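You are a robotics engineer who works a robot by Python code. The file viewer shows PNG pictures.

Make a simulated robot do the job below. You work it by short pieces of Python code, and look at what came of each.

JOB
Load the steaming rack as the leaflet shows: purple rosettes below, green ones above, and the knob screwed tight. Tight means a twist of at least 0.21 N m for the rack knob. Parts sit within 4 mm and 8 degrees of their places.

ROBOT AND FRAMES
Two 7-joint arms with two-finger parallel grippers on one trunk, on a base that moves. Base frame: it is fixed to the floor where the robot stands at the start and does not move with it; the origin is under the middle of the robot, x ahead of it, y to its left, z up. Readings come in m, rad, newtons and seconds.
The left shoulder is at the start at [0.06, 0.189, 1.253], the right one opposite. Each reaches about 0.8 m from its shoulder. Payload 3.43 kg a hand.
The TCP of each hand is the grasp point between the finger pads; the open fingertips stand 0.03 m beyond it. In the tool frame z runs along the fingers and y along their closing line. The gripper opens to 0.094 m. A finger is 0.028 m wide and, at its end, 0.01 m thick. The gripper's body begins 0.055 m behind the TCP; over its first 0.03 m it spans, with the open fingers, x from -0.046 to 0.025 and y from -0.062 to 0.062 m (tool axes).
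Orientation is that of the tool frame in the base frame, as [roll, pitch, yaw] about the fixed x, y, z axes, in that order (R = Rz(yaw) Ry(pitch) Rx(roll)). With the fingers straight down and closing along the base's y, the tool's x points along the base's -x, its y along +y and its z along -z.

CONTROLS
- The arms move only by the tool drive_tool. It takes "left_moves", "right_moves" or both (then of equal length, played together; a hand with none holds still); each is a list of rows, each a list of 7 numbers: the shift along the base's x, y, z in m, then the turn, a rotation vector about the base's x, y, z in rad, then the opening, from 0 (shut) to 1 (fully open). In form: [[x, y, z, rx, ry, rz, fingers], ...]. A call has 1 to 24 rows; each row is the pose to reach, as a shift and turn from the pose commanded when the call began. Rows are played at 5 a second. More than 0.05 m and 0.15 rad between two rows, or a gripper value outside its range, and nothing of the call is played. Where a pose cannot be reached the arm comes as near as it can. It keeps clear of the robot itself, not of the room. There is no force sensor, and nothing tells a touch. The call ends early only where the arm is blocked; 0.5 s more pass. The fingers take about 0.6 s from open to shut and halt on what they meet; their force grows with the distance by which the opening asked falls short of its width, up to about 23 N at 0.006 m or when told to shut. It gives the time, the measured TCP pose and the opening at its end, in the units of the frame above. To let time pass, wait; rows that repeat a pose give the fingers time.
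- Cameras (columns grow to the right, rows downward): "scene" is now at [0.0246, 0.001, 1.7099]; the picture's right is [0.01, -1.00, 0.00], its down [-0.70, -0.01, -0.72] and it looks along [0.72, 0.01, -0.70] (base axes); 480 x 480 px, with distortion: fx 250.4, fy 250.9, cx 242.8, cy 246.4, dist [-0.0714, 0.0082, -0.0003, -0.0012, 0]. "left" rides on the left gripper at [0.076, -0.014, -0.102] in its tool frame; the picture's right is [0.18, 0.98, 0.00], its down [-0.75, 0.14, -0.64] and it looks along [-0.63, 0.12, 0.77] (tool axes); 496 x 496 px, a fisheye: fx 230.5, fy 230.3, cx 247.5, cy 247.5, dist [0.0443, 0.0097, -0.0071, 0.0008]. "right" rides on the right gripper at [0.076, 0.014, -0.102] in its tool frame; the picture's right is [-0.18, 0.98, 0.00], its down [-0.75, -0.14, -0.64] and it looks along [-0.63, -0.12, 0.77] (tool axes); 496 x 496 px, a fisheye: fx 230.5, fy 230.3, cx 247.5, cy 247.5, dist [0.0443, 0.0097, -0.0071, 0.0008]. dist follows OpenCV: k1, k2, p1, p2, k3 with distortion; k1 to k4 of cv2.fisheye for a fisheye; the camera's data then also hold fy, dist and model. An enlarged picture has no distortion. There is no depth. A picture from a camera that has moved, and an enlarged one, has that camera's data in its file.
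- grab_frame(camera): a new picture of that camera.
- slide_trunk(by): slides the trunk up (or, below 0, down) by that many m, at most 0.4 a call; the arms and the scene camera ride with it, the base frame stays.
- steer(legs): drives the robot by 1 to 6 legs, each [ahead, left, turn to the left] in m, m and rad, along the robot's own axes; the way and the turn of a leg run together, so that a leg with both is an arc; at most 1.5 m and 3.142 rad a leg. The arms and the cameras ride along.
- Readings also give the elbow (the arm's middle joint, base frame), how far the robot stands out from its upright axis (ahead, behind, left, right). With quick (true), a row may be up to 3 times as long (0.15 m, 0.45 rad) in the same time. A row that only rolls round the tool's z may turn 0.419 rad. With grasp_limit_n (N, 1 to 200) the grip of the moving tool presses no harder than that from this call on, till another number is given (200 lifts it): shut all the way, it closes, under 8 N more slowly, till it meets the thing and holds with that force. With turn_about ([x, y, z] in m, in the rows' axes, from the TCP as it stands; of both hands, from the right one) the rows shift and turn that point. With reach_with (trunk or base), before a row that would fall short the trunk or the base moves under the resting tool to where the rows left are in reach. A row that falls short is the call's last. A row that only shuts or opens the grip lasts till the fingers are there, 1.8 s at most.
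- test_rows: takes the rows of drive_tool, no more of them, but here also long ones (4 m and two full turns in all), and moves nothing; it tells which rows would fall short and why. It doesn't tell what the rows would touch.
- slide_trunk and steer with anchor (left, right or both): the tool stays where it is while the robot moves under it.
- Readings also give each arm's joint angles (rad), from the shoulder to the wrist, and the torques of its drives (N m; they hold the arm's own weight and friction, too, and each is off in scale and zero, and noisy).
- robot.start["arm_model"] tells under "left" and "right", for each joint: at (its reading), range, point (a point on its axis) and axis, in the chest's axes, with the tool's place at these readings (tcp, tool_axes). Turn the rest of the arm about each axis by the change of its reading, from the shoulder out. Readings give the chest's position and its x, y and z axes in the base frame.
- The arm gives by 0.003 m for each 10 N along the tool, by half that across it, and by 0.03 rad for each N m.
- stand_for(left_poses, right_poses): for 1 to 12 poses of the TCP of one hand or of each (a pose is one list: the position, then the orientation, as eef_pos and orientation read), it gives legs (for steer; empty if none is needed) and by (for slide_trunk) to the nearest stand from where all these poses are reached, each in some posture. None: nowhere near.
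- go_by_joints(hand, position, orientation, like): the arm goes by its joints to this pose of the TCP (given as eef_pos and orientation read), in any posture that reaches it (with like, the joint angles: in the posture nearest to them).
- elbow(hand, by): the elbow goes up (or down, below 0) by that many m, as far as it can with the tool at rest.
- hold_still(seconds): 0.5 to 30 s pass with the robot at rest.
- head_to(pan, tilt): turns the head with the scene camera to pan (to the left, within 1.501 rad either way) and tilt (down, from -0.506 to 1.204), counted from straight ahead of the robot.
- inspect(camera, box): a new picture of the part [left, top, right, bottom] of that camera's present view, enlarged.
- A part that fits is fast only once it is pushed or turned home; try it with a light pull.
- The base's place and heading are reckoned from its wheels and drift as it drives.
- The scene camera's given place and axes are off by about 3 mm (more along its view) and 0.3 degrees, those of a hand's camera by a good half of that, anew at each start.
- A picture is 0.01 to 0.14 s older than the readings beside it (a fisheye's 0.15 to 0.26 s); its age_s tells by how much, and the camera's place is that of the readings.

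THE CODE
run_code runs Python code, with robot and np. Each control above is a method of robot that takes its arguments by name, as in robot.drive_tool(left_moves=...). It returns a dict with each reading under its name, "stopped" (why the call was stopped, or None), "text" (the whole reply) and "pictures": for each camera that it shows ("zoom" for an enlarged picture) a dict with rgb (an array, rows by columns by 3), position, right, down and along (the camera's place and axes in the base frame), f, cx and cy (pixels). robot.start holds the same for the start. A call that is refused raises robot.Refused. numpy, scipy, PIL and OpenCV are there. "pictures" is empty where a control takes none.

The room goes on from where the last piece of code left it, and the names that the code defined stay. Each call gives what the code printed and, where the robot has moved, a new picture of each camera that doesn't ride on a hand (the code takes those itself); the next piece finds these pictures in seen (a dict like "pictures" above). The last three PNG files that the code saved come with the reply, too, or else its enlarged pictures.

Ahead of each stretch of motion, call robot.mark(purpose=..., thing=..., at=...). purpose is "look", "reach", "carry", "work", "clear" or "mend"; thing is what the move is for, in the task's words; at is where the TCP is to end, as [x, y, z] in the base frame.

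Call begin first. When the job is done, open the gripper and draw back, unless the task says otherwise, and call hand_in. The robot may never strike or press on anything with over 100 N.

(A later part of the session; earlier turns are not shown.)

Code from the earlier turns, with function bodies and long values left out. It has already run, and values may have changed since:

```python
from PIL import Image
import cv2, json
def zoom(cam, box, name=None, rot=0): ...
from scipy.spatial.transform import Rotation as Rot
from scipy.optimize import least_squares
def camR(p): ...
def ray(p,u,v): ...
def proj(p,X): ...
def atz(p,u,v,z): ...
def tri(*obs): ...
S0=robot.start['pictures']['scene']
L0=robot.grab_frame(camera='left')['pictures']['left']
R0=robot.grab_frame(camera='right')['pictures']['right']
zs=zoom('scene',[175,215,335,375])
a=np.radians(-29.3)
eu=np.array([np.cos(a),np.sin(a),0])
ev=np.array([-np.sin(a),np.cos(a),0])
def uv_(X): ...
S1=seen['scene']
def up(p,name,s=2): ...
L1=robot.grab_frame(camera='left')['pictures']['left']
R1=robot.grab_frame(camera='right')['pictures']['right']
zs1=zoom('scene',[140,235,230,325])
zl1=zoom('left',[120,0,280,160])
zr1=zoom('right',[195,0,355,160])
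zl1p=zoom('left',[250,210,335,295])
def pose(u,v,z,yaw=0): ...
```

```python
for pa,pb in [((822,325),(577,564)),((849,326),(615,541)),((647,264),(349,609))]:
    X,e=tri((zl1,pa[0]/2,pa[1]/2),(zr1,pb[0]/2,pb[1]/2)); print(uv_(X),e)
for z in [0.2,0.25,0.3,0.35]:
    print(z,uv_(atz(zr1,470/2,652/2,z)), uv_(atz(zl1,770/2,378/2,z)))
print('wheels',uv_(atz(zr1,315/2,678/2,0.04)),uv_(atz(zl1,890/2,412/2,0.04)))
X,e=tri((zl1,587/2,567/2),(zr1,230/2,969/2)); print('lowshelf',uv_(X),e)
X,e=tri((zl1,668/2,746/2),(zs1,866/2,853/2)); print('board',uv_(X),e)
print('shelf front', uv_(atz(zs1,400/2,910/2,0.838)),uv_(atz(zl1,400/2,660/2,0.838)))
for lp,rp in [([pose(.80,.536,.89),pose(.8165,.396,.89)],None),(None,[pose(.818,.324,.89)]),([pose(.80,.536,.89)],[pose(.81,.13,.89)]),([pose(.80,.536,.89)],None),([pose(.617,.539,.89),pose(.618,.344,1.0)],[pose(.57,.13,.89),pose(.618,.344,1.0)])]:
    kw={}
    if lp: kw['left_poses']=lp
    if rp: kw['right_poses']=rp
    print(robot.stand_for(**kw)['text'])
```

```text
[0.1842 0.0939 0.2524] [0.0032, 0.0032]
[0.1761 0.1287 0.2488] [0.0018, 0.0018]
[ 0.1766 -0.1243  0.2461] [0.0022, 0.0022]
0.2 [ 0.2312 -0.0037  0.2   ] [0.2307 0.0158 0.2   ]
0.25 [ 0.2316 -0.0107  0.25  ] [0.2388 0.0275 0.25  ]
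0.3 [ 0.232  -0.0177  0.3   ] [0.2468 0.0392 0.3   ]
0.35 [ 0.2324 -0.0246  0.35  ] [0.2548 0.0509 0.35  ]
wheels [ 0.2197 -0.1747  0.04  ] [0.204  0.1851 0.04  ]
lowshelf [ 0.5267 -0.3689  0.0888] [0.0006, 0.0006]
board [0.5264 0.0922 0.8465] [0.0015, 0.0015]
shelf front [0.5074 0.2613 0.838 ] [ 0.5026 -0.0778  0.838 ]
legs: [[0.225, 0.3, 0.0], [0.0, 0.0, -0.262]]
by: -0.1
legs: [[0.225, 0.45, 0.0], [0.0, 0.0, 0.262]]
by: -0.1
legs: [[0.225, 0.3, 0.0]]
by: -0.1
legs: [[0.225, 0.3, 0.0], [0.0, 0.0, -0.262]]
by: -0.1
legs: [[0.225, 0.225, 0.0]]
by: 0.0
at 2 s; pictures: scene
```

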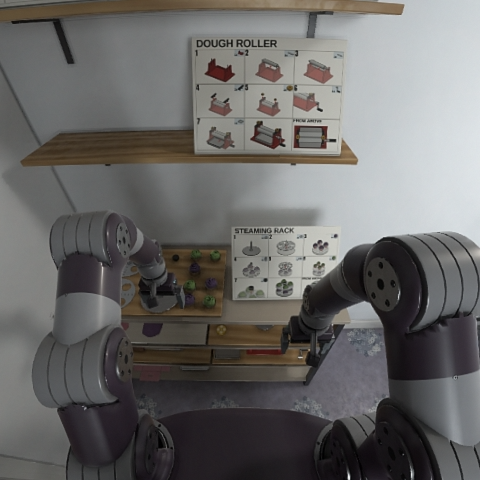

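```python
print('main back', uv_(atz(zs1,500/2,105/2,0.838)))
def atu(p,u,v,U):
    o,d=ray(p,u,v); return o+d*(U-o@eu)/(d@eu)
z2=zoom('scene',[10,105,130,225],'a.png')
for U in [0.93,0.95,0.97]:
    B=atu(S1,60,133,U); print(uv_(B), uv_(atz(S1,22,161,B[2])), uv_(atz(S1,358,161,B[2])), uv_(atz(S0,177,129,B[2])))
print(uv_(atz(L1,374,50,0)),uv_(atz(L1,347,135,0)))
```

```text
main back [0.9327 0.3    0.838 ]
[0.93   0.6836 1.4012] [0.7027 0.6756 1.4012] [ 0.6962 -0.3168  1.4012] [0.7028 0.672  1.4012]
[0.95   0.6987 1.3944] [0.7177 0.6904 1.3944] [ 0.711  -0.3239  1.3944] [0.7179 0.6866 1.3944]
[0.97   0.7137 1.3876] [0.7327 0.7053 1.3876] [ 0.7258 -0.3309  1.3876] [0.7329 0.7012 1.3876]
[0.0456 0.7703 0.    ] [0.5013 0.7757 0.    ]
at 2 s; pictures: a.png
```

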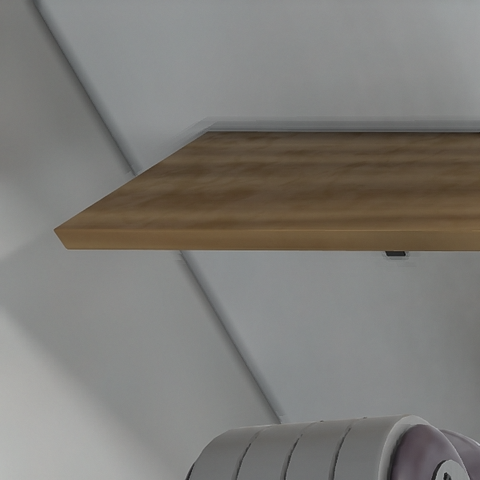

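```python
T=0.24*eu+0.355*ev
h=-0.506; d=T[:2]-np.array([-0.0008,0.0004])
leg=[d@[np.cos(h),np.sin(h)], d@[-np.sin(h),np.cos(h)],0]
print(leg)
P=(0.702*eu+0.605*ev); 
robot.mark(purpose='reach', thing='rack plate', at=[P[0],P[1],1.054])
r=robot.steer(legs=[leg]); st=r
print(r['text'])
L2=robot.grab_frame(camera='left')['pictures']['left']
R2=robot.grab_frame(camera='right')['pictures']['right']
up(L2,'a.png'); up(R2,'b.png')
zs2=zoom('scene',[150,260,330,440]); up(zs2,'c.png')
```

```text
[np.float64(0.24280056283882895), np.float64(0.35374118261197723), 0]
time: 4.8
left_eef_pos: [0.9105, 0.191, 1.055]
left_orientation: [-3.14, -0.002, 2.641]
left_gripper_width: 0.094
left_joint angles: [0.15, 0.525, 0.361, 1.658, 0.0, 0.599, -0.152]
left_joint torques: [-0.87, -9.3, -7.13, -5.26, 0.03, 0.12, 0.09]
left_elbow: [0.7422, 0.2527, 1.4645]
right_eef_pos: [0.5867, -0.0938, 1.0774]
right_orientation: [-3.139, -0.003, 2.644]
right_gripper_width: 0.0938
right_joint angles: [-0.133, -0.037, 0.675, 2.101, -0.002, 0.4, 0.134]
right_joint torques: [-0.29, -5.55, -7.15, -3.76, 0.03, 0.04, -0.03]
right_elbow: [0.4564, -0.0449, 1.5159]
trunk travel left (down, up): [-0.825, 0.165]
robot x, y, heading: [0.389, 0.1919, -0.505]
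stands out: [0.509, 0.236, 0.311, 0.263]
chest position: [0.3866, 0.1909, 1.252]
chest axes: [[0.8782, -0.4784, -0.0006], [0.4784, 0.8782, 0.0008], [0.0001, -0.001, 1.0]]
head pan, tilt: [0.007, 0.768]
at 5 s; pictures: scene, a.png, b.png, c.png
```

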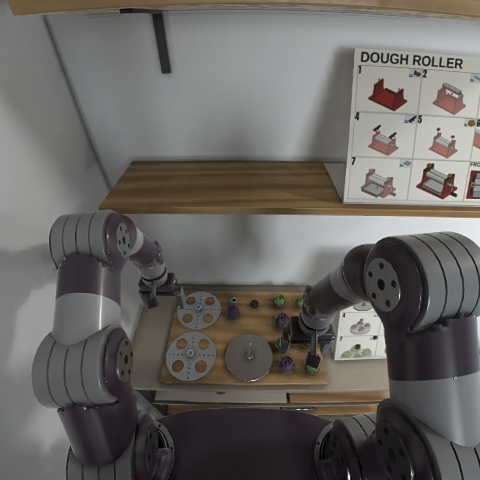

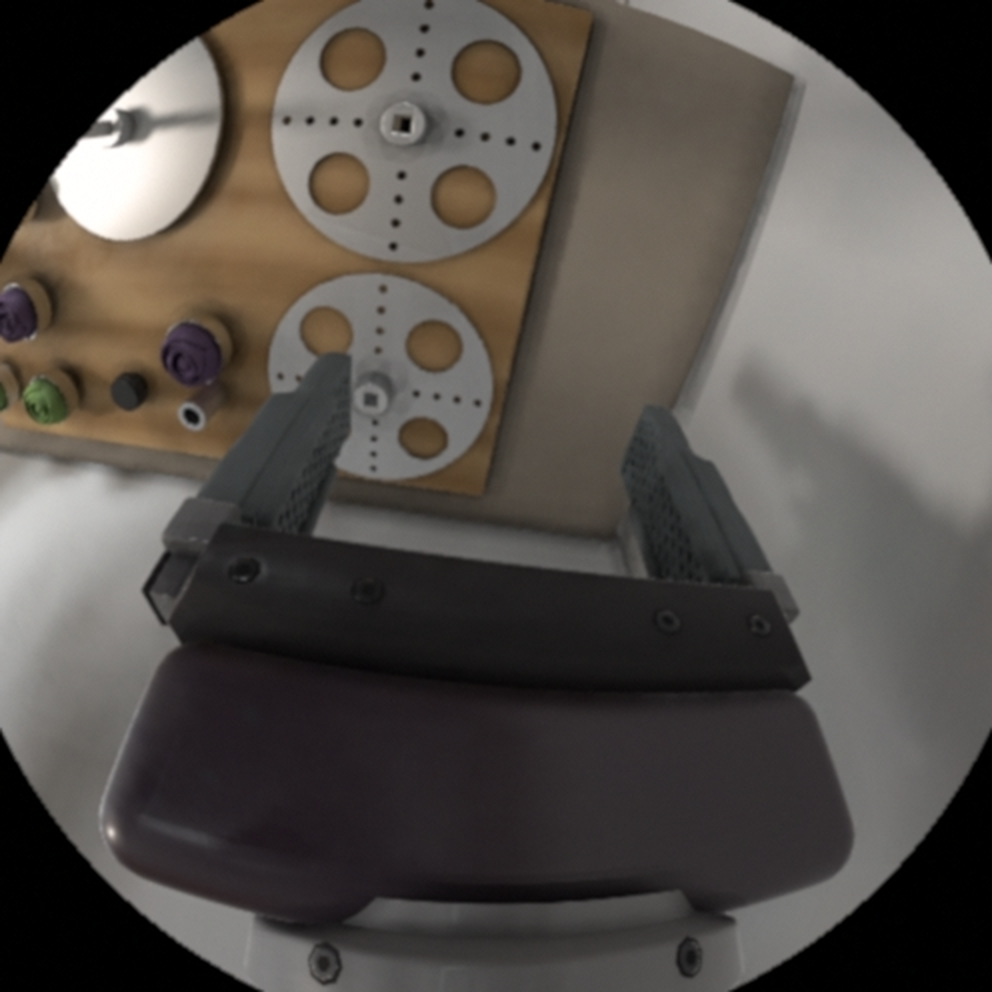

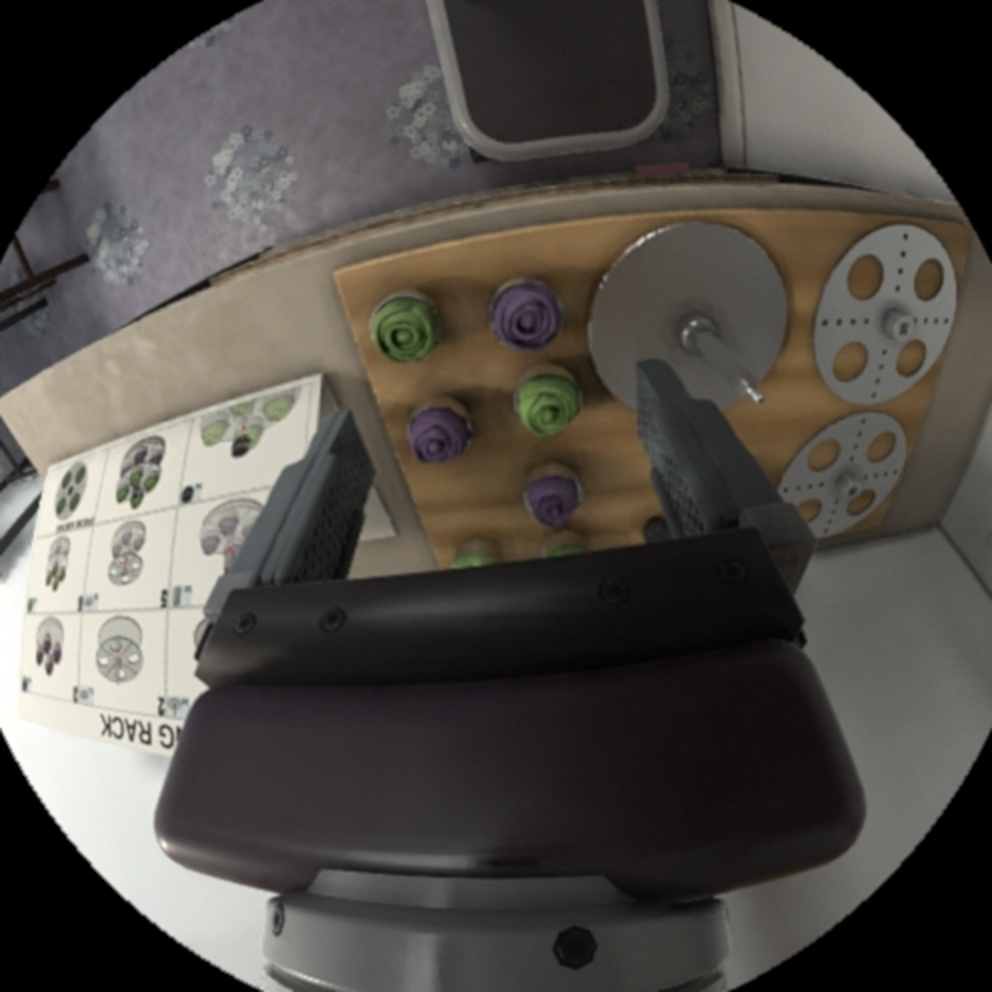

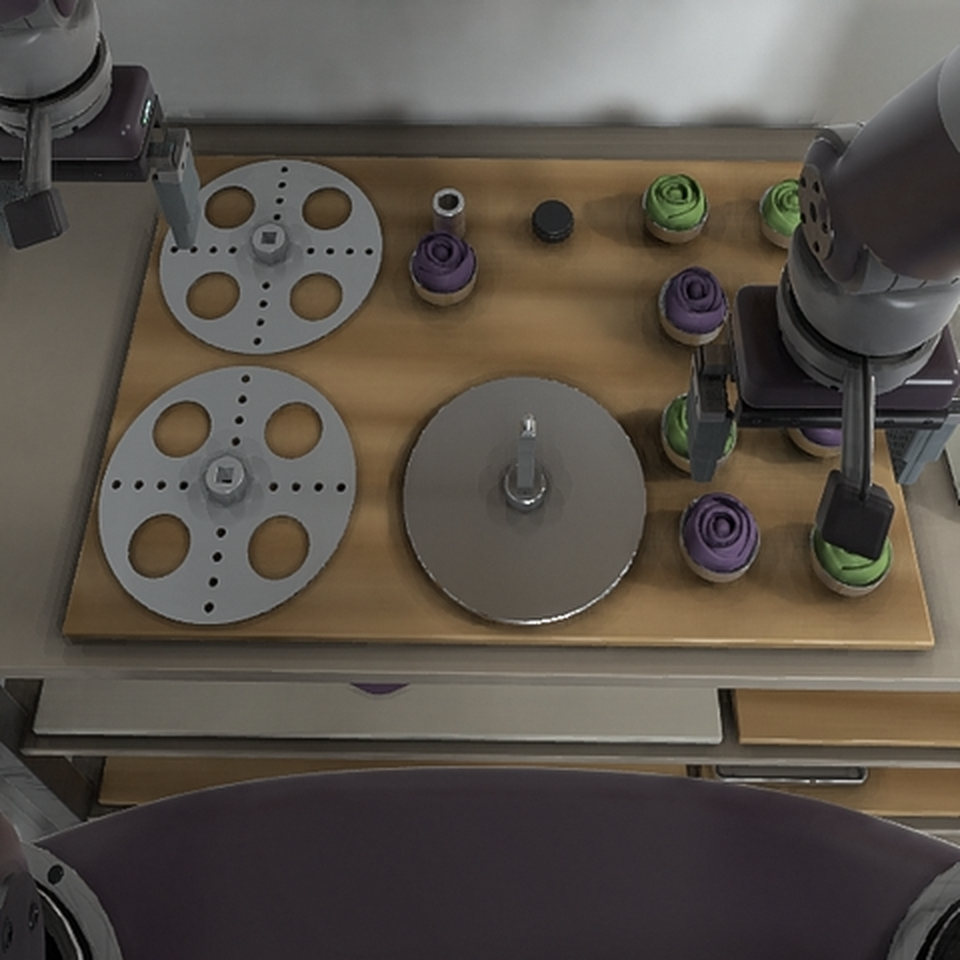

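```python
S2=seen['scene']
zR_post=zoom('right',[325,145,395,215]); up(zR_post,'a.png')
zL_hub=zoom('left',[175,35,230,90]); up(zL_hub,'b.png')
zS_post=zoom('scene',[229,325,269,365]); up(zS_post,'c.png')
for z in (zR_post,zL_hub,zS_post): print(z['f'],z['position'])
```

```text
1157.9 [ 0.5261 -0.0462  1.1797]
1011.1 [0.8358 0.2151 1.1553]
2900.5 [0.4067 0.181  1.7099]
at 5 s; pictures: a.png, b.png, c.png
```

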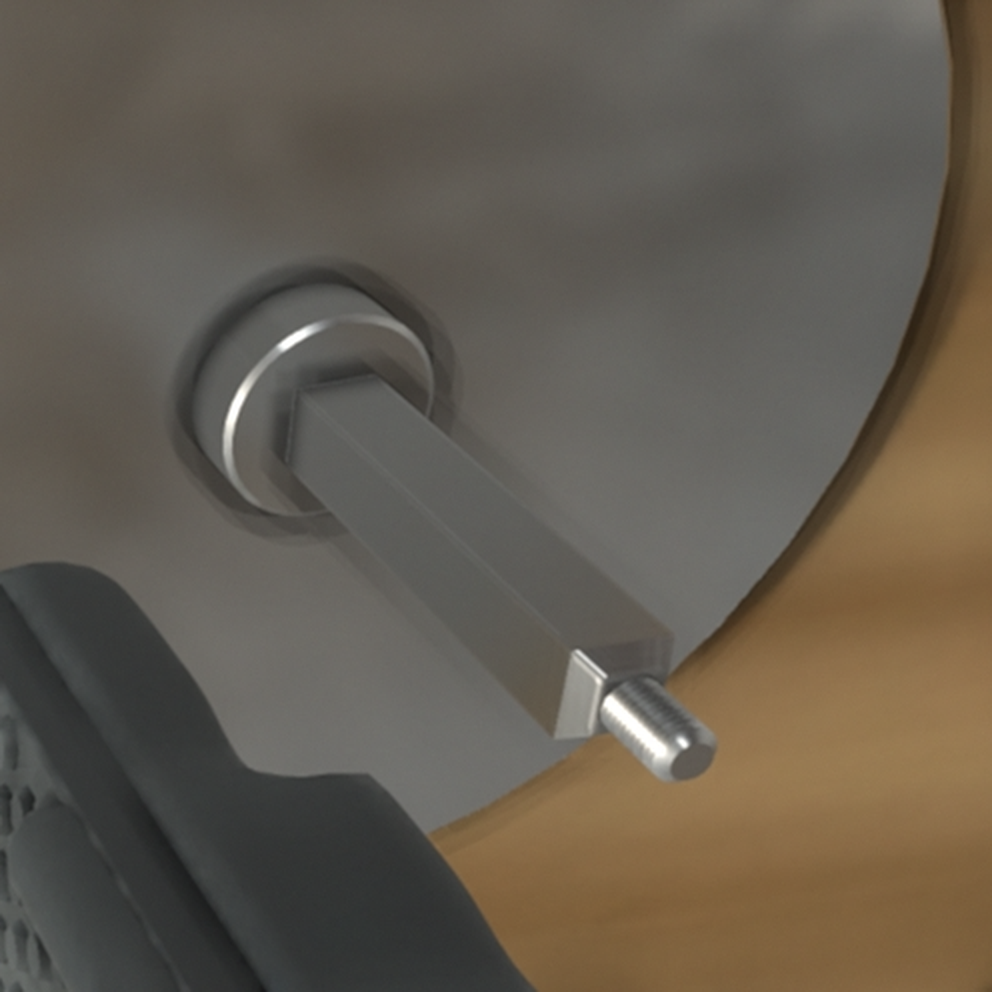

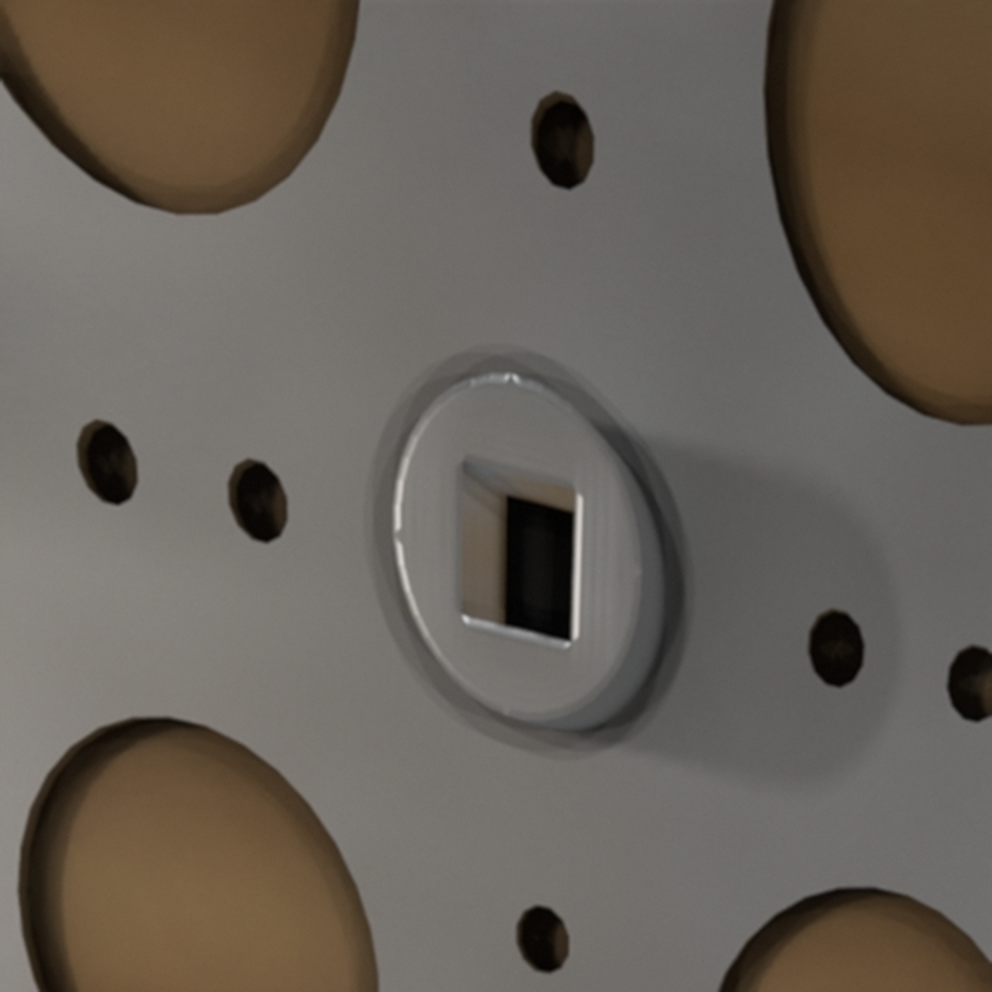

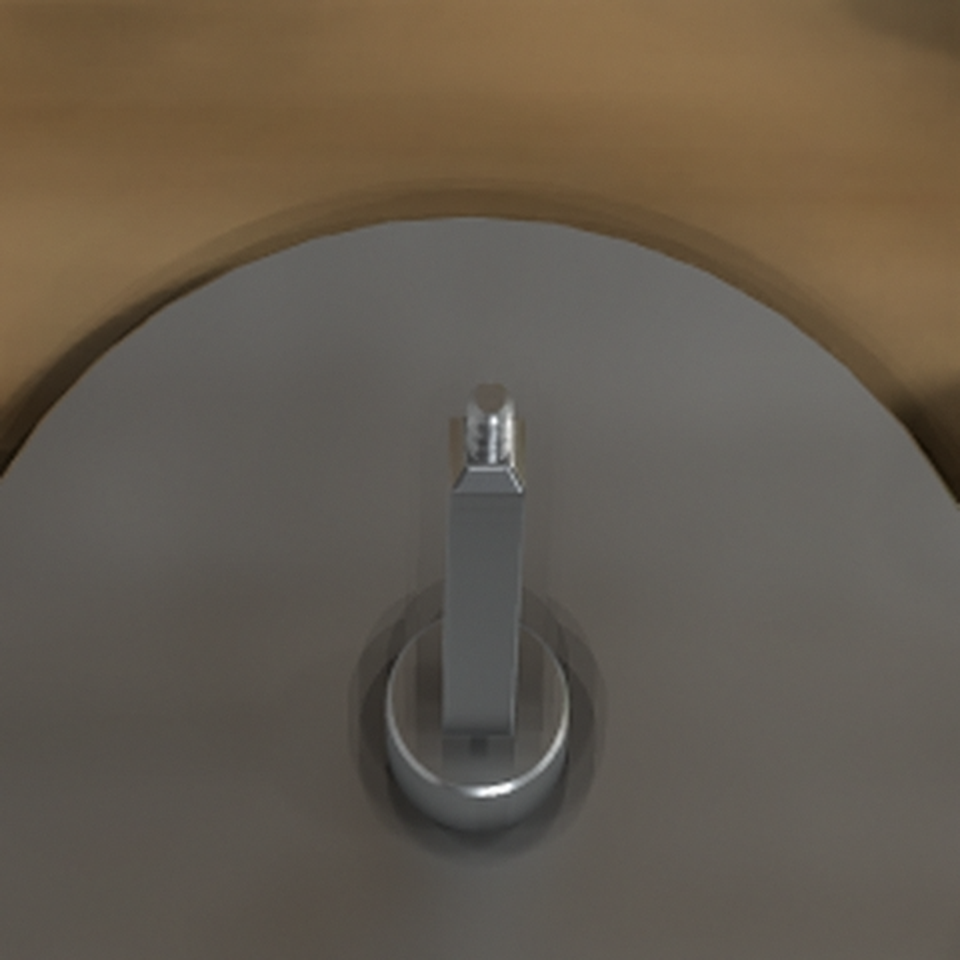

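```python
a=-0.500; eu=np.array([np.cos(a),np.sin(a),0]); ev=np.array([-np.sin(a),np.cos(a),0]); ez=np.array([0,0,1.])
RW=np.array([eu,ev,ez]).T
def W(X): return np.array(X,float)@RW      # base -> work
def B(X): return np.array(X,float)@RW.T    # work -> base
def h2(u,v): return (u/2-0.25,v/2-0.25)
def full(cam): return robot.grab_frame(camera=cam)['pictures'][cam]
def zoomat(cam,Xw,rad,P=None):
    P=P or full(cam)
    Xw=np.array(Xw,float); c=proj(P,B(Xw))[0]
    d=B(Xw)-P['position']; d/=np.linalg.norm(d); e1=np.cross(d,[0.3,0.2,1]); e1/=np.linalg.norm(e1); e2=np.cross(d,e1)
    pts=np.array([B(Xw)+rad*(np.cos(t)*e1+np.sin(t)*e2) for t in np.linspace(0,6.28,16)])
    q=proj(P,pts); lo=q.min(0); hi=q.max(0); s=max(hi-lo)/2; c=(lo+hi)/2; n=P['rgb'].shape[0]
    s=max(s,8)
    box=[int(max(0,c[0]-s)),int(max(0,c[1]-s)),int(min(n,c[0]+s+1)),int(min(n,c[1]+s+1))]
    return zoom(cam,box)
def topview(p,c,half,z,n=600):
    # picture up = +u, picture left = +v
    g=np.linspace(half,-half,n); U,V=np.meshgrid(c[0]+g,c[1]+g,indexing='ij')
    q=proj(p,B(np.stack([U.ravel(),V.ravel(),np.full(U.size,z)],1))).astype(np.float32).reshape(n,n,2)
    return cv2.remap(p['rgb'],q[...,0],q[...,1],cv2.INTER_CUBIC)
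def save(ims,name,cols=None):
    ims=[i['rgb'] if isinstance(i,dict) else i for i in ims]
    H=max(i.shape[0] for i in ims); Wd=max(i.shape[1] for i in ims); cols=cols or len(ims); rows=-(-len(ims)//cols)
    o=np.zeros((H*rows,Wd*cols,3),np.uint8)
    for k,i in enumerate(ims): o[k//cols*H:k//cols*H+i.shape[0],k%cols*Wd:k%cols*Wd+i.shape[1]]=i
    Image.fromarray(o).save(name)
X,e=tri((zR_post,*h2(691,763)),(zS_post,*h2(490,398))); print('stud top',W(X),e)
X,e=tri((zR_post,*h2(574,650)),(zS_post,*h2(523,492))); print('corner top FR',W(X),e)
X,e=tri((zR_post,*h2(299,391)),(zS_post,*h2(514,735))); print('corner bottom FR',W(X),e)
X,e=tri((zR_post,*h2(376,373)),(zS_post,*h2(443,733))); print('corner bottom FL',W(X),e)
X,e=tri((zL_hub,*h2(520,551)),(zs2,*h2(226,475)),(R2,*h2(903,328))); print('hub1',W(X),e)
X,e=tri((L2,*h2(371,400)),(zs2,*h2(269,238)),(R2,*h2(849,489))); print('hub2',W(X),e)
X,e=tri((L2,*h2(192,416)),(zs2,*h2(449,201))); print('spacer',W(X),e)
X,e=tri((L2,*h2(126,393)),(zs2,*h2(553,217))); print('knob',W(X),e)
```

```text
stud top [0.6144 0.3366 0.9721] [0.0006, 0.0006]
corner top FR [0.6093 0.332  0.9554] [0.0006, 0.0006]
corner bottom FR [0.6088 0.3317 0.879 ] [0.0008, 0.0008]
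corner bottom FL [0.6093 0.3418 0.8775] [0.0005, 0.0005]
hub1 [0.6166 0.5343 0.8738] [0.0035, 0.0013, 0.0023]
hub2 [0.7993 0.5305 0.8676] [0.0029, 0.0024, 0.001]
spacer [0.8185 0.3933 0.8893] [0.0029, 0.0029]
knob [0.8176 0.3132 0.8691] [0.0033, 0.0033]
at 5 s; pictures: none, as the robot has not moved
```

```python
F2={'scene':S2,'left':L2,'right':R2}
Z2={}
for nm,c in [('p1',(0.6166,0.5343,0.853)),('p2',(0.7993,0.5305,0.853)),('base',(0.614,0.337,0.865))]:
    for cam in ['scene','left','right']:
        Z2[nm,cam]=zoomat(cam,c,0.088,F2[cam])
save([topview(Z2[nm,cam],c,0.1,c[2],480) for nm,c in [('p1',(0.6166,0.5343,0.853)),('p2',(0.7993,0.5305,0.853)),('base',(0.614,0.337,0.865))] for cam in ['scene','left','right']],'a.png',3)
```

```text
at 5 s; pictures: a.png
```

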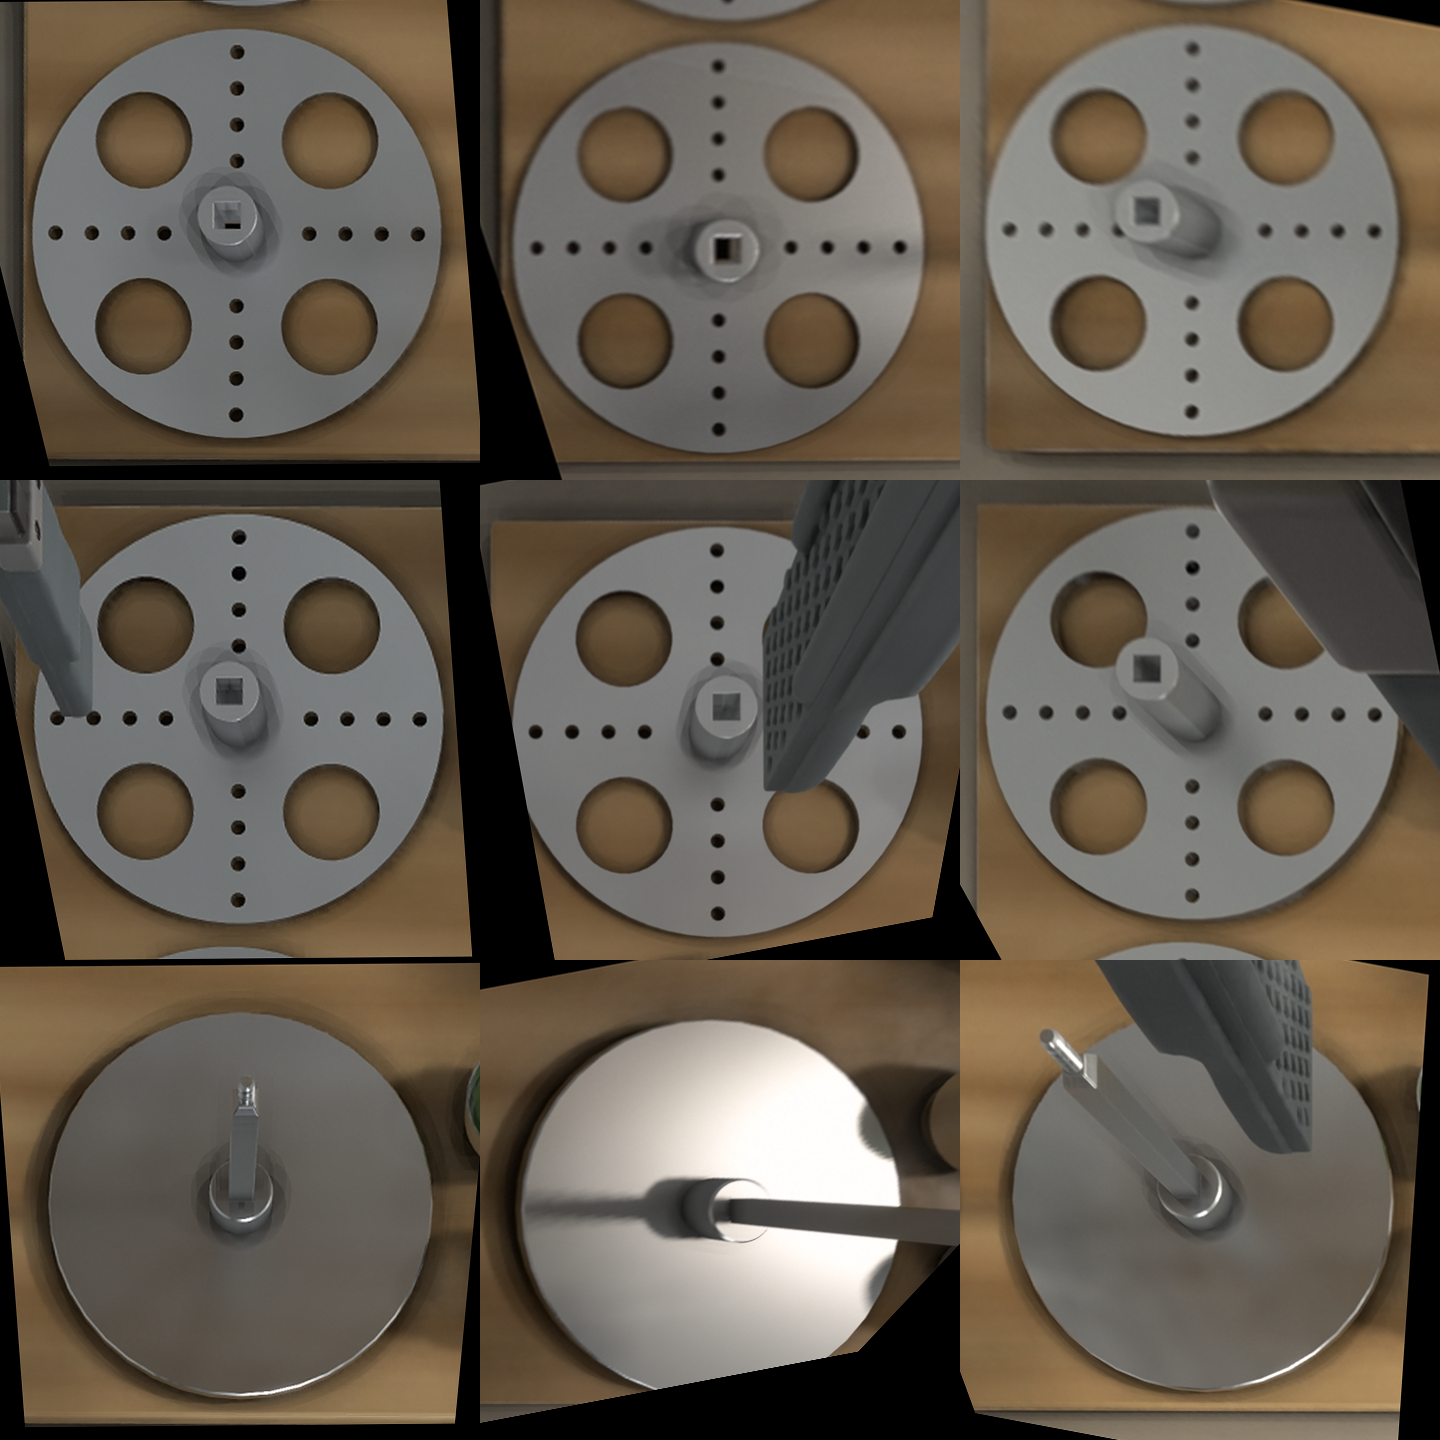

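```python
def toolpose(s,h):
    return np.array(s[h+'_eef_pos'],float), Rot.from_euler('xyz',s[h+'_orientation']).as_matrix()
ZF={}
ims=[]
for h in ['left','right']:
    t,R=toolpose(st,h)
    print(h,(F2[h]['position']-t)@R, R.T@camR(F2[h]))
    for sgn in [-1,1]:
        X=t+R@np.array([0,sgn*0.049,0.018])
        ZF[h,sgn]=z=zoomat(h,W(X),0.022,F2[h])
        im=z['rgb'].copy()
        im=np.clip((im/255.)**0.7*255,0,255).astype(np.uint8)
        im=cv2.resize(im,None,fx=1.5,fy=1.5,interpolation=cv2.INTER_CUBIC)
        for xx in [-0.014,-0.007,0,0.007,0.014]:
            for zz in [0.03,0.02,0.01,0]:
                q=(proj(z,t+R@np.array([xx,sgn*0.047,zz]))[0]+0.5)*1.5-0.5
                cv2.circle(im,(int(round(q[0])),int(round(q[1]))),2,(255,0,0),-1)
        ims.append(im)
save(ims,'a.png',2)
```

```text
left [ 0.0773 -0.0149 -0.1001] [[ 0.1859 -0.7522 -0.6322]
 [ 0.9826  0.141   0.1211]
 [-0.0019 -0.6436  0.7653]]
right [ 0.0763  0.0126 -0.1021] [[-0.1867 -0.7515 -0.6328]
 [ 0.9824 -0.1444 -0.1185]
 [-0.0023 -0.6438  0.7652]]
at 5 s; pictures: a.png
```

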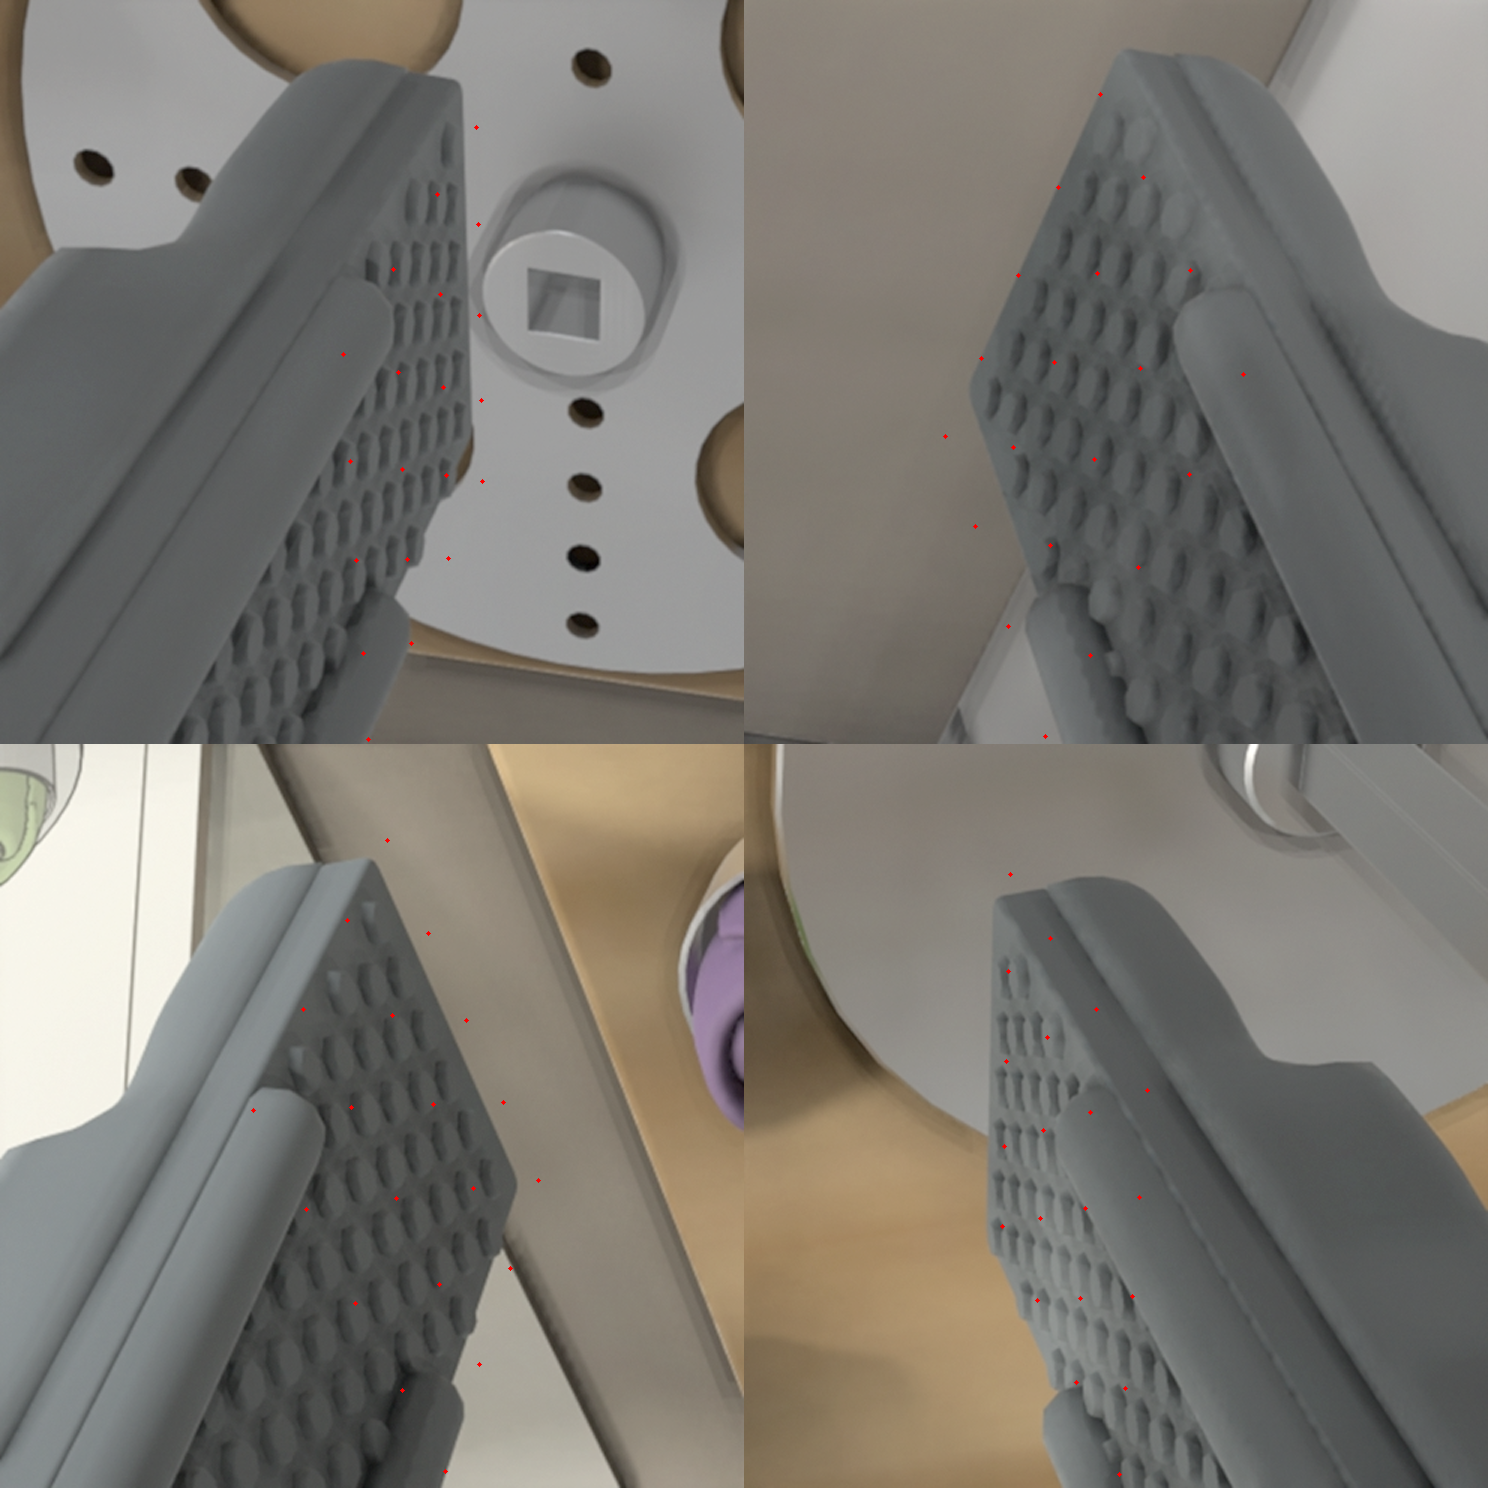

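```python
def h15(u,v): return ((u+0.5)/1.5-0.5,(v+0.5)/1.5-0.5)
obsF={'left':[(-1,1,(461,82)),(-1,-1,(473,447)),(1,1,(1122-744,47)),(1,-1,(969-744,391))],
      'right':[(-1,1,(373,856-744)),(-1,-1,(518,1191-744)),(1,1,(996-744,898-744)),(1,-1,(987-744,1252-744))]}
CT={}
for h in obsF:
    t,R=toolpose(st,h)
    Rc=camR(F2[h])
    dirs=[Rc.T@ray(ZF[h,s],*h15(*uv))[1] for s,sx,uv in obsF[h]]
    Rtc=R.T@Rc
    def res(x):
        Rr=Rot.from_rotvec(x[4:7]).as_matrix()@Rtc
        o=[]
        for (s,sx,uv),d in zip(obsF[h],dirs):
            P=np.array([sx*x[3]/2,s*0.047,0.03])-x[:3]; o+=list(np.cross(P,Rr@d)/0.0002)
        return np.r_[o,x[4:7]/0.0035]
    s_=least_squares(res,np.r_[0.076,0,-0.102,0.026,0,0,0],x_scale=1e-3)
    print(h,s_.x,np.round(s_.fun,1))
    CT[h]=(s_.x[:3],Rot.from_rotvec(s_.x[4:7]).as_matrix()@Rtc)
for nm,P,s in [('0',(L0,R0),robot.start),('2',(L2,R2),st)]:
    for h,p in zip(['left','right'],P):
        t,R=toolpose(s,h); print(nm,h,(p['position']-t)@R, Rot.from_matrix(R.T@camR(p)).as_rotvec())
print(L1['position'],R1['position'])
print(st['left_eef_pos'],type(st['left_eef_pos']))
```

```text
left [ 0.0733 -0.0145 -0.0988  0.0274 -0.003   0.0001  0.005 ] [ 0.3  0.4  0.3 -0.2 -1.2 -0.4  0.3 -0.3  0.3 -0.1  1.1 -0.6 -0.9  0.   1.4]
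right [ 0.0771  0.0139 -0.1013  0.028   0.0038  0.0005 -0.0061] [-0.6 -0.3 -0.4  0.3  1.2  0.8 -0.1  0.4 -0.1 -0.1 -1.5  0.3  1.1  0.1 -1.7]
0 left [ 0.0769 -0.0135 -0.1   ] [-0.5788 -0.4817  1.3246]
0 right [ 0.0757  0.0135 -0.1034] [-0.5062 -0.6103  1.6752]
2 left [ 0.0773 -0.0149 -0.1001] [-0.5836 -0.481   1.3239]
2 right [ 0.0763  0.0126 -0.1021] [-0.5087 -0.6105  1.6791]
[0.4523 0.0207 1.1554] [ 0.1397 -0.2395  1.1798]
[0.9105, 0.191, 1.055] <class 'list'>
at 5 s; pictures: none, as the robot has not moved
```

```python
from scipy.ndimage import map_coordinates, gaussian_filter1d
GIV={'left':(np.array([0.0771,-0.0142,-0.1000]),Rot.from_rotvec([-0.5812,-0.4813,1.3242]).as_matrix()),
     'right':(np.array([0.0760,0.0131,-0.1028]),Rot.from_rotvec([-0.5075,-0.6104,1.6771]).as_matrix())}
def withpose(p,pos,R):
    q=dict(p); q['position']=np.array(pos); q['right'],q['down'],q['along']=R.T; return q
def handfix(p,h):
    # given camera pose -> tool pose -> calibrated camera pose
    Rt=camR(p)@GIV[h][1].T; t=p['position']-Rt@GIV[h][0]
    return withpose(p,t+Rt@CT[h][0],Rt@CT[h][1])
def sample(p,Xw):
    q=proj(p,B(Xw.reshape(-1,3))); im=p['rgb'].astype(float)
    v=np.stack([map_coordinates(im[...,k],[q[:,1],q[:,0]],order=1,mode='constant',cval=np.nan) for k in range(3)],-1)
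    return v.reshape(Xw.shape[:-1]+(3,))
def circfit(p,c,r,z,band=0.002,n=48,arc=(0,360),sign=0,fixr=False,it=2,ret=False):
    c=np.array(c[:2],float)
    for k in range(it):
        t=np.radians(np.linspace(arc[0],arc[1],n,endpoint=False)); rr=r+np.linspace(-band,band,61)
        X=np.stack([c[0]+np.outer(np.cos(t),rr),c[1]+np.outer(np.sin(t),rr),np.full((n,61),z)],-1)
        v=sample(p,X); ok=~np.isnan(v).any((1,2)); v=np.nan_to_num(v)
        g=gaussian_filter1d(v,2,axis=1,order=1)
        m=np.linalg.norm(g,axis=2) if sign==0 else sign*g.sum(2)
        j=m[:,3:-3].argmax(1)+3; i=np.arange(n)
        den=m[i,j-1]-2*m[i,j]+m[i,j+1]; off=np.clip(0.5*(m[i,j-1]-m[i,j+1])/np.where(den==0,1,den),-1,1)
        re=rr[j]+off*(rr[1]-rr[0])
        P=np.stack([c[0]+np.cos(t)*re,c[1]+np.sin(t)*re],1)[ok]
        if len(P)<6: return None
        f=lambda x: np.hypot(*(P-x[:2]).T)-(r if fixr else x[2])
        s=least_squares(f,np.r_[c,r],loss='cauchy',f_scale=0.00015,x_scale=1e-3)
        c=s.x[:2]
        if not fixr: r=s.x[2]
        band*=0.6
    inl=np.mean(np.abs(s.fun)<0.0003)*len(P)/n
    if ret: return c,r,inl,P[np.abs(s.fun)<0.0004]
    return c,r,inl
SH=np.array([[r*np.cos(t),r*np.sin(t)] for t in np.radians([0,90,180,270]) for r in (0.03,0.045,0.06,0.075)])
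def plateholes(p,c,z,yaw=0):
    # returns list of (model index, pixel)
    n=500; half=0.1; tv=topview(p,c,half,z,n).astype(float).mean(2); s=2*half/(n-1)
    d=cv2.GaussianBlur(tv,(0,0),12)-cv2.GaussianBlur(tv,(0,0),3)
    Ry=np.array([[np.cos(yaw),-np.sin(yaw)],[np.sin(yaw),np.cos(yaw)]]); M=SH@Ry.T
    best=None
    sc=np.zeros((51,51))
    for m in M:
        i=int(round((half-m[0])/s)); j=int(round((half-m[1])/s)); sc+=np.clip(d[i-25:i+26,j-25:j+26],-10,25)
    i,j=np.unravel_index(sc.argmax(),sc.shape); c0=np.array(c[:2])-np.array([i-25,j-25])*s
    out=[]
    for k,m in enumerate(M):
        r=circfit(p,c0+m,0.003,z,band=0.0018,n=24,sign=1)
        if r and r[2]>0.7 and 0.0024<r[1]<0.0036 and np.linalg.norm(r[0]-c0-m)<0.0025:
            out.append((k,proj(p,B([*r[0],z]))[0],r[0],r[1]))
    return out
OB=[]
for nm,c in [('p1',(0.6166,0.5343)),('p2',(0.7993,0.5305))]:
    for cam in ['scene','left','right']:
        p=Z2[nm,cam]; p=p if cam=='scene' else handfix(p,cam)
        o=plateholes(p,c,0.855)
        P=np.array([x[2] for x in o]); M=SH[[x[0] for x in o]]
        A,_=cv2.estimateAffinePartial2D(M*1000,P*1000,method=cv2.LMEDS)
        print(nm,cam,len(o),A[:,2],np.hypot(A[0,0],A[1,0]),np.degrees(np.arctan2(A[1,0],A[0,0])),np.mean([x[3] for x in o]))
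        for x in o: OB.append((nm,cam,x[0],camR(p).T@ray(p,*x[1])[1]))
```

```text
p1 scene 8 [618.5442 535.2477] 1.0065677990177033 -0.15805843527519756 0.002983027368675547
p1 left 8 [617.4426 536.8653] 0.9996438970477526 -0.07492537191553522 0.002505145282419881
p1 right 3 [617.1677 534.829 ] 1.0084896863368527 0.8206976257959491 0.0026500380436245453
p2 scene 12 [798.6433 530.6851] 1.0071885769873334 -0.16603169039402174 0.002984251113584708
p2 left 12 [796.4754 532.5749] 1.0008706023025145 -0.20984586337692476 0.002811466413510996
p2 right 16 [795.4701 530.9083] 1.0009778398057307 0.12343343827843545 0.002830689620103924
at 5 s; pictures: none, as the robot has not moved
```

```python
def plateholes(p,c,z,yaw=0):
    n=500; half=0.1; tv=topview(p,c,half,z,n).astype(float).mean(2); s=2*half/(n-1)
    d=cv2.GaussianBlur(tv,(0,0),12)-cv2.GaussianBlur(tv,(0,0),3)
    Ry=np.array([[np.cos(yaw),-np.sin(yaw)],[np.sin(yaw),np.cos(yaw)]]); M=SH@Ry.T
    sc=np.zeros((51,51))
    for m in M:
        i=int(round((half-m[0])/s)); j=int(round((half-m[1])/s)); sc+=np.clip(d[i-25:i+26,j-25:j+26],-10,25)
    i,j=np.unravel_index(sc.argmax(),sc.shape); c0=np.array(c[:2])-np.array([i-25,j-25])*s
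    out=[]
    for k,m in enumerate(M):
        cc=c0+m; good=False
        for it in range(2):
            hh=0.006; nn=61; t=topview(p,cc,hh,z,nn).astype(float); g=np.linspace(hh,-hh,nn); U,V=np.meshgrid(g,g,indexing='ij'); rr=np.hypot(U,V)
            ring=(rr>0.0045)&(rr<0.006); bg=np.median(t[ring],0); df=np.linalg.norm(t-bg,axis=2); dk=np.percentile(df[rr<0.003],80)
            if dk<25 or np.percentile(df[ring],90)>0.35*dk or bg.sum()<30: good=False; break
            w=np.clip((df/dk-0.25)/0.2,0,1)*(rr<0.0048)
            cc=cc+np.array([(w*U).sum(),(w*V).sum()])/w.sum(); rad=np.sqrt(w.sum()/np.pi)*(2*hh/(nn-1)); good=0.0025<rad<0.0037
        if good: out.append((k,proj(p,B([*cc,z]))[0],cc,rad))
    return out
def cdir(p,u,v): return camR(p).T@ray(p,u,v)[1]
OB=[]
for nm,c in [('p1',(0.6166,0.5343)),('p2',(0.7993,0.5305))]:
    for cam in ['scene','left','right']:
        p=Z2[nm,cam]; p=p if cam=='scene' else handfix(p,cam)
        o=plateholes(p,c,0.855)
        P=np.array([x[2] for x in o]); M=SH[[x[0] for x in o]]
        A,_=cv2.estimateAffinePartial2D(M*1000,P*1000,method=cv2.LMEDS)
        print(nm,cam,len(o),A[:,2],np.hypot(A[0,0],A[1,0]),np.degrees(np.arctan2(A[1,0],A[0,0])),np.mean([x[3] for x in o]))
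        for x in o: OB.append((nm,cam,x[0],cdir(p,*x[1])))
C0={'scene':S2,'left':handfix(L2,'left'),'right':handfix(R2,'right')}
PT=[('stud',(0.6144,0.3366,0.972),[('right',cdir(zR_post,*h2(691,763))),('scene',cdir(zS_post,*h2(490,398)))]),
('cTFR',(0.6093,0.332,0.955),[('right',cdir(zR_post,*h2(574,650))),('scene',cdir(zS_post,*h2(523,492)))]),
('cBFR',(0.6093,0.332,0.879),[('right',cdir(zR_post,*h2(299,391))),('scene',cdir(zS_post,*h2(514,735)))]),
('cBFL',(0.6093,0.342,0.879),[('right',cdir(zR_post,*h2(376,373))),('scene',cdir(zS_post,*h2(443,733)))]),
]
cams=['scene','left','right']
def rot2(y): return np.array([[np.cos(y),-np.sin(y)],[np.sin(y),np.cos(y)]])
def ba(x):
    o=[]; CC={}
    for i,c in enumerate(cams):
        d=x[6*i:6*i+6]; CC[c]=(C0[c]['position']+d[:3],Rot.from_rotvec(d[3:]).as_matrix()@camR(C0[c]))
        o+=list(d[:3]/(0.004 if c=='scene' else 0.001))+list(d[3:]/(0.005 if c=='scene' else 0.003))
    pl={'p1':x[18:21],'p2':x[21:24]}; z=x[24]
    for nm,c,k,d in OB:
        X=B([*(pl[nm][:2]+rot2(pl[nm][2])@SH[k]),z]); o+=list(np.cross(X-CC[c][0],CC[c][1]@d)/0.0002)
    for i,(nm,X0,ob) in enumerate(PT):
        X=B(x[25+3*i:28+3*i])
        for c,d in ob: o+=list(np.cross(X-CC[c][0],CC[c][1]@d)/0.0002)
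    P=x[25:].reshape(-1,3)
    o+=list((P[1,:2]-P[2,:2])/0.0002)+[(P[2,2]-P[3,2])/0.0002]
    ba.CC=CC
    return np.array(o)
x0=np.r_[np.zeros(18),0.617,0.535,0,0.796,0.531,0,0.855,np.ravel([p[1] for p in PT])]
s_=least_squares(ba,x0,x_scale=1e-3,loss='soft_l1'); ba(s_.x)
print(s_.x[:18].reshape(3,6)); print(s_.x[18:25]); print(s_.x[25:].reshape(-1,3)); print(np.sqrt(np.mean(s_.fun[18:]**2)))
CC2=dict(ba.CC)
def fx2(p,cam): return withpose(p,*CC2[cam])
```

```text
p1 scene 8 [618.5017 535.2039] 1.0064763688049627 -0.17594817586384642 0.003028403364015159
p1 left 16 [617.4317 536.7878] 0.9984929646444202 -0.14798462786244004 0.0028325404160395307
p1 right 16 [616.329  533.8351] 0.9985279466924067 0.07075007293451127 0.002934455074135101
p2 scene 10 [798.5959 530.6834] 1.0074581937262888 -0.17342348100774815 0.0030537723665469375
p2 left 13 [796.3806 532.5885] 1.0004245557942861 -0.1296719345989713 0.002945341056690383
p2 right 16 [795.3843 530.8389] 1.000691398508833 0.10767813960046493 0.0029924974326198885
[[ 0.0013 -0.0028 -0.0047  0.0016  0.001   0.0036]
 [-0.0004 -0.0004 -0.0004 -0.0046  0.0038  0.0011]
 [ 0.0003  0.0005  0.0007  0.0002  0.0021 -0.0029]]
[ 0.6169  0.5344 -0.0015  0.7959  0.5305 -0.0011  0.8546]
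[[0.6127 0.3369 0.9718]
 [0.6077 0.3323 0.9553]
 [0.6076 0.3322 0.8779]
 [0.6075 0.3419 0.8778]]
0.2965407956147713
at 5 s; pictures: none, as the robot has not moved
```

```python
P1=np.array([0.6169,0.5344]); P2=np.array([0.7959,0.5305]); POST=np.array([0.6126,0.337])
F2c={c:fx2(F2[c],c) for c in cams}
def zm(cam,X,rad): return fx2(zoomat(cam,X,rad,F2c[cam]),cam)
ims=[]
for nm,c in [('p1',P1),('p2',P2)]:
    for cam in cams:
        p=zm(cam,[*c,0.865],0.025); Z2[nm+'hub',cam]=p
        tv=topview(p,c,0.02,0.872,400).copy()
        cv2.circle(tv,(200,200),130,(255,0,0),1); cv2.rectangle(tv,(145,145),(255,255),(255,0,0),1)
        ims.append(tv)
save(ims,'a.png',3)
save([zm('left',[0.79,0.394,0.87],0.05),zm('scene',[0.79,0.394,0.87],0.05),zm('left',[0.818,0.315,0.86],0.025),zm('scene',[0.818,0.315,0.86],0.025),zm('right',[0.76,0.22,0.87],0.035),zm('left',[0.76,0.22,0.87],0.035)],'b.png',3)
```

```text
at 5 s; pictures: a.png, b.png
```

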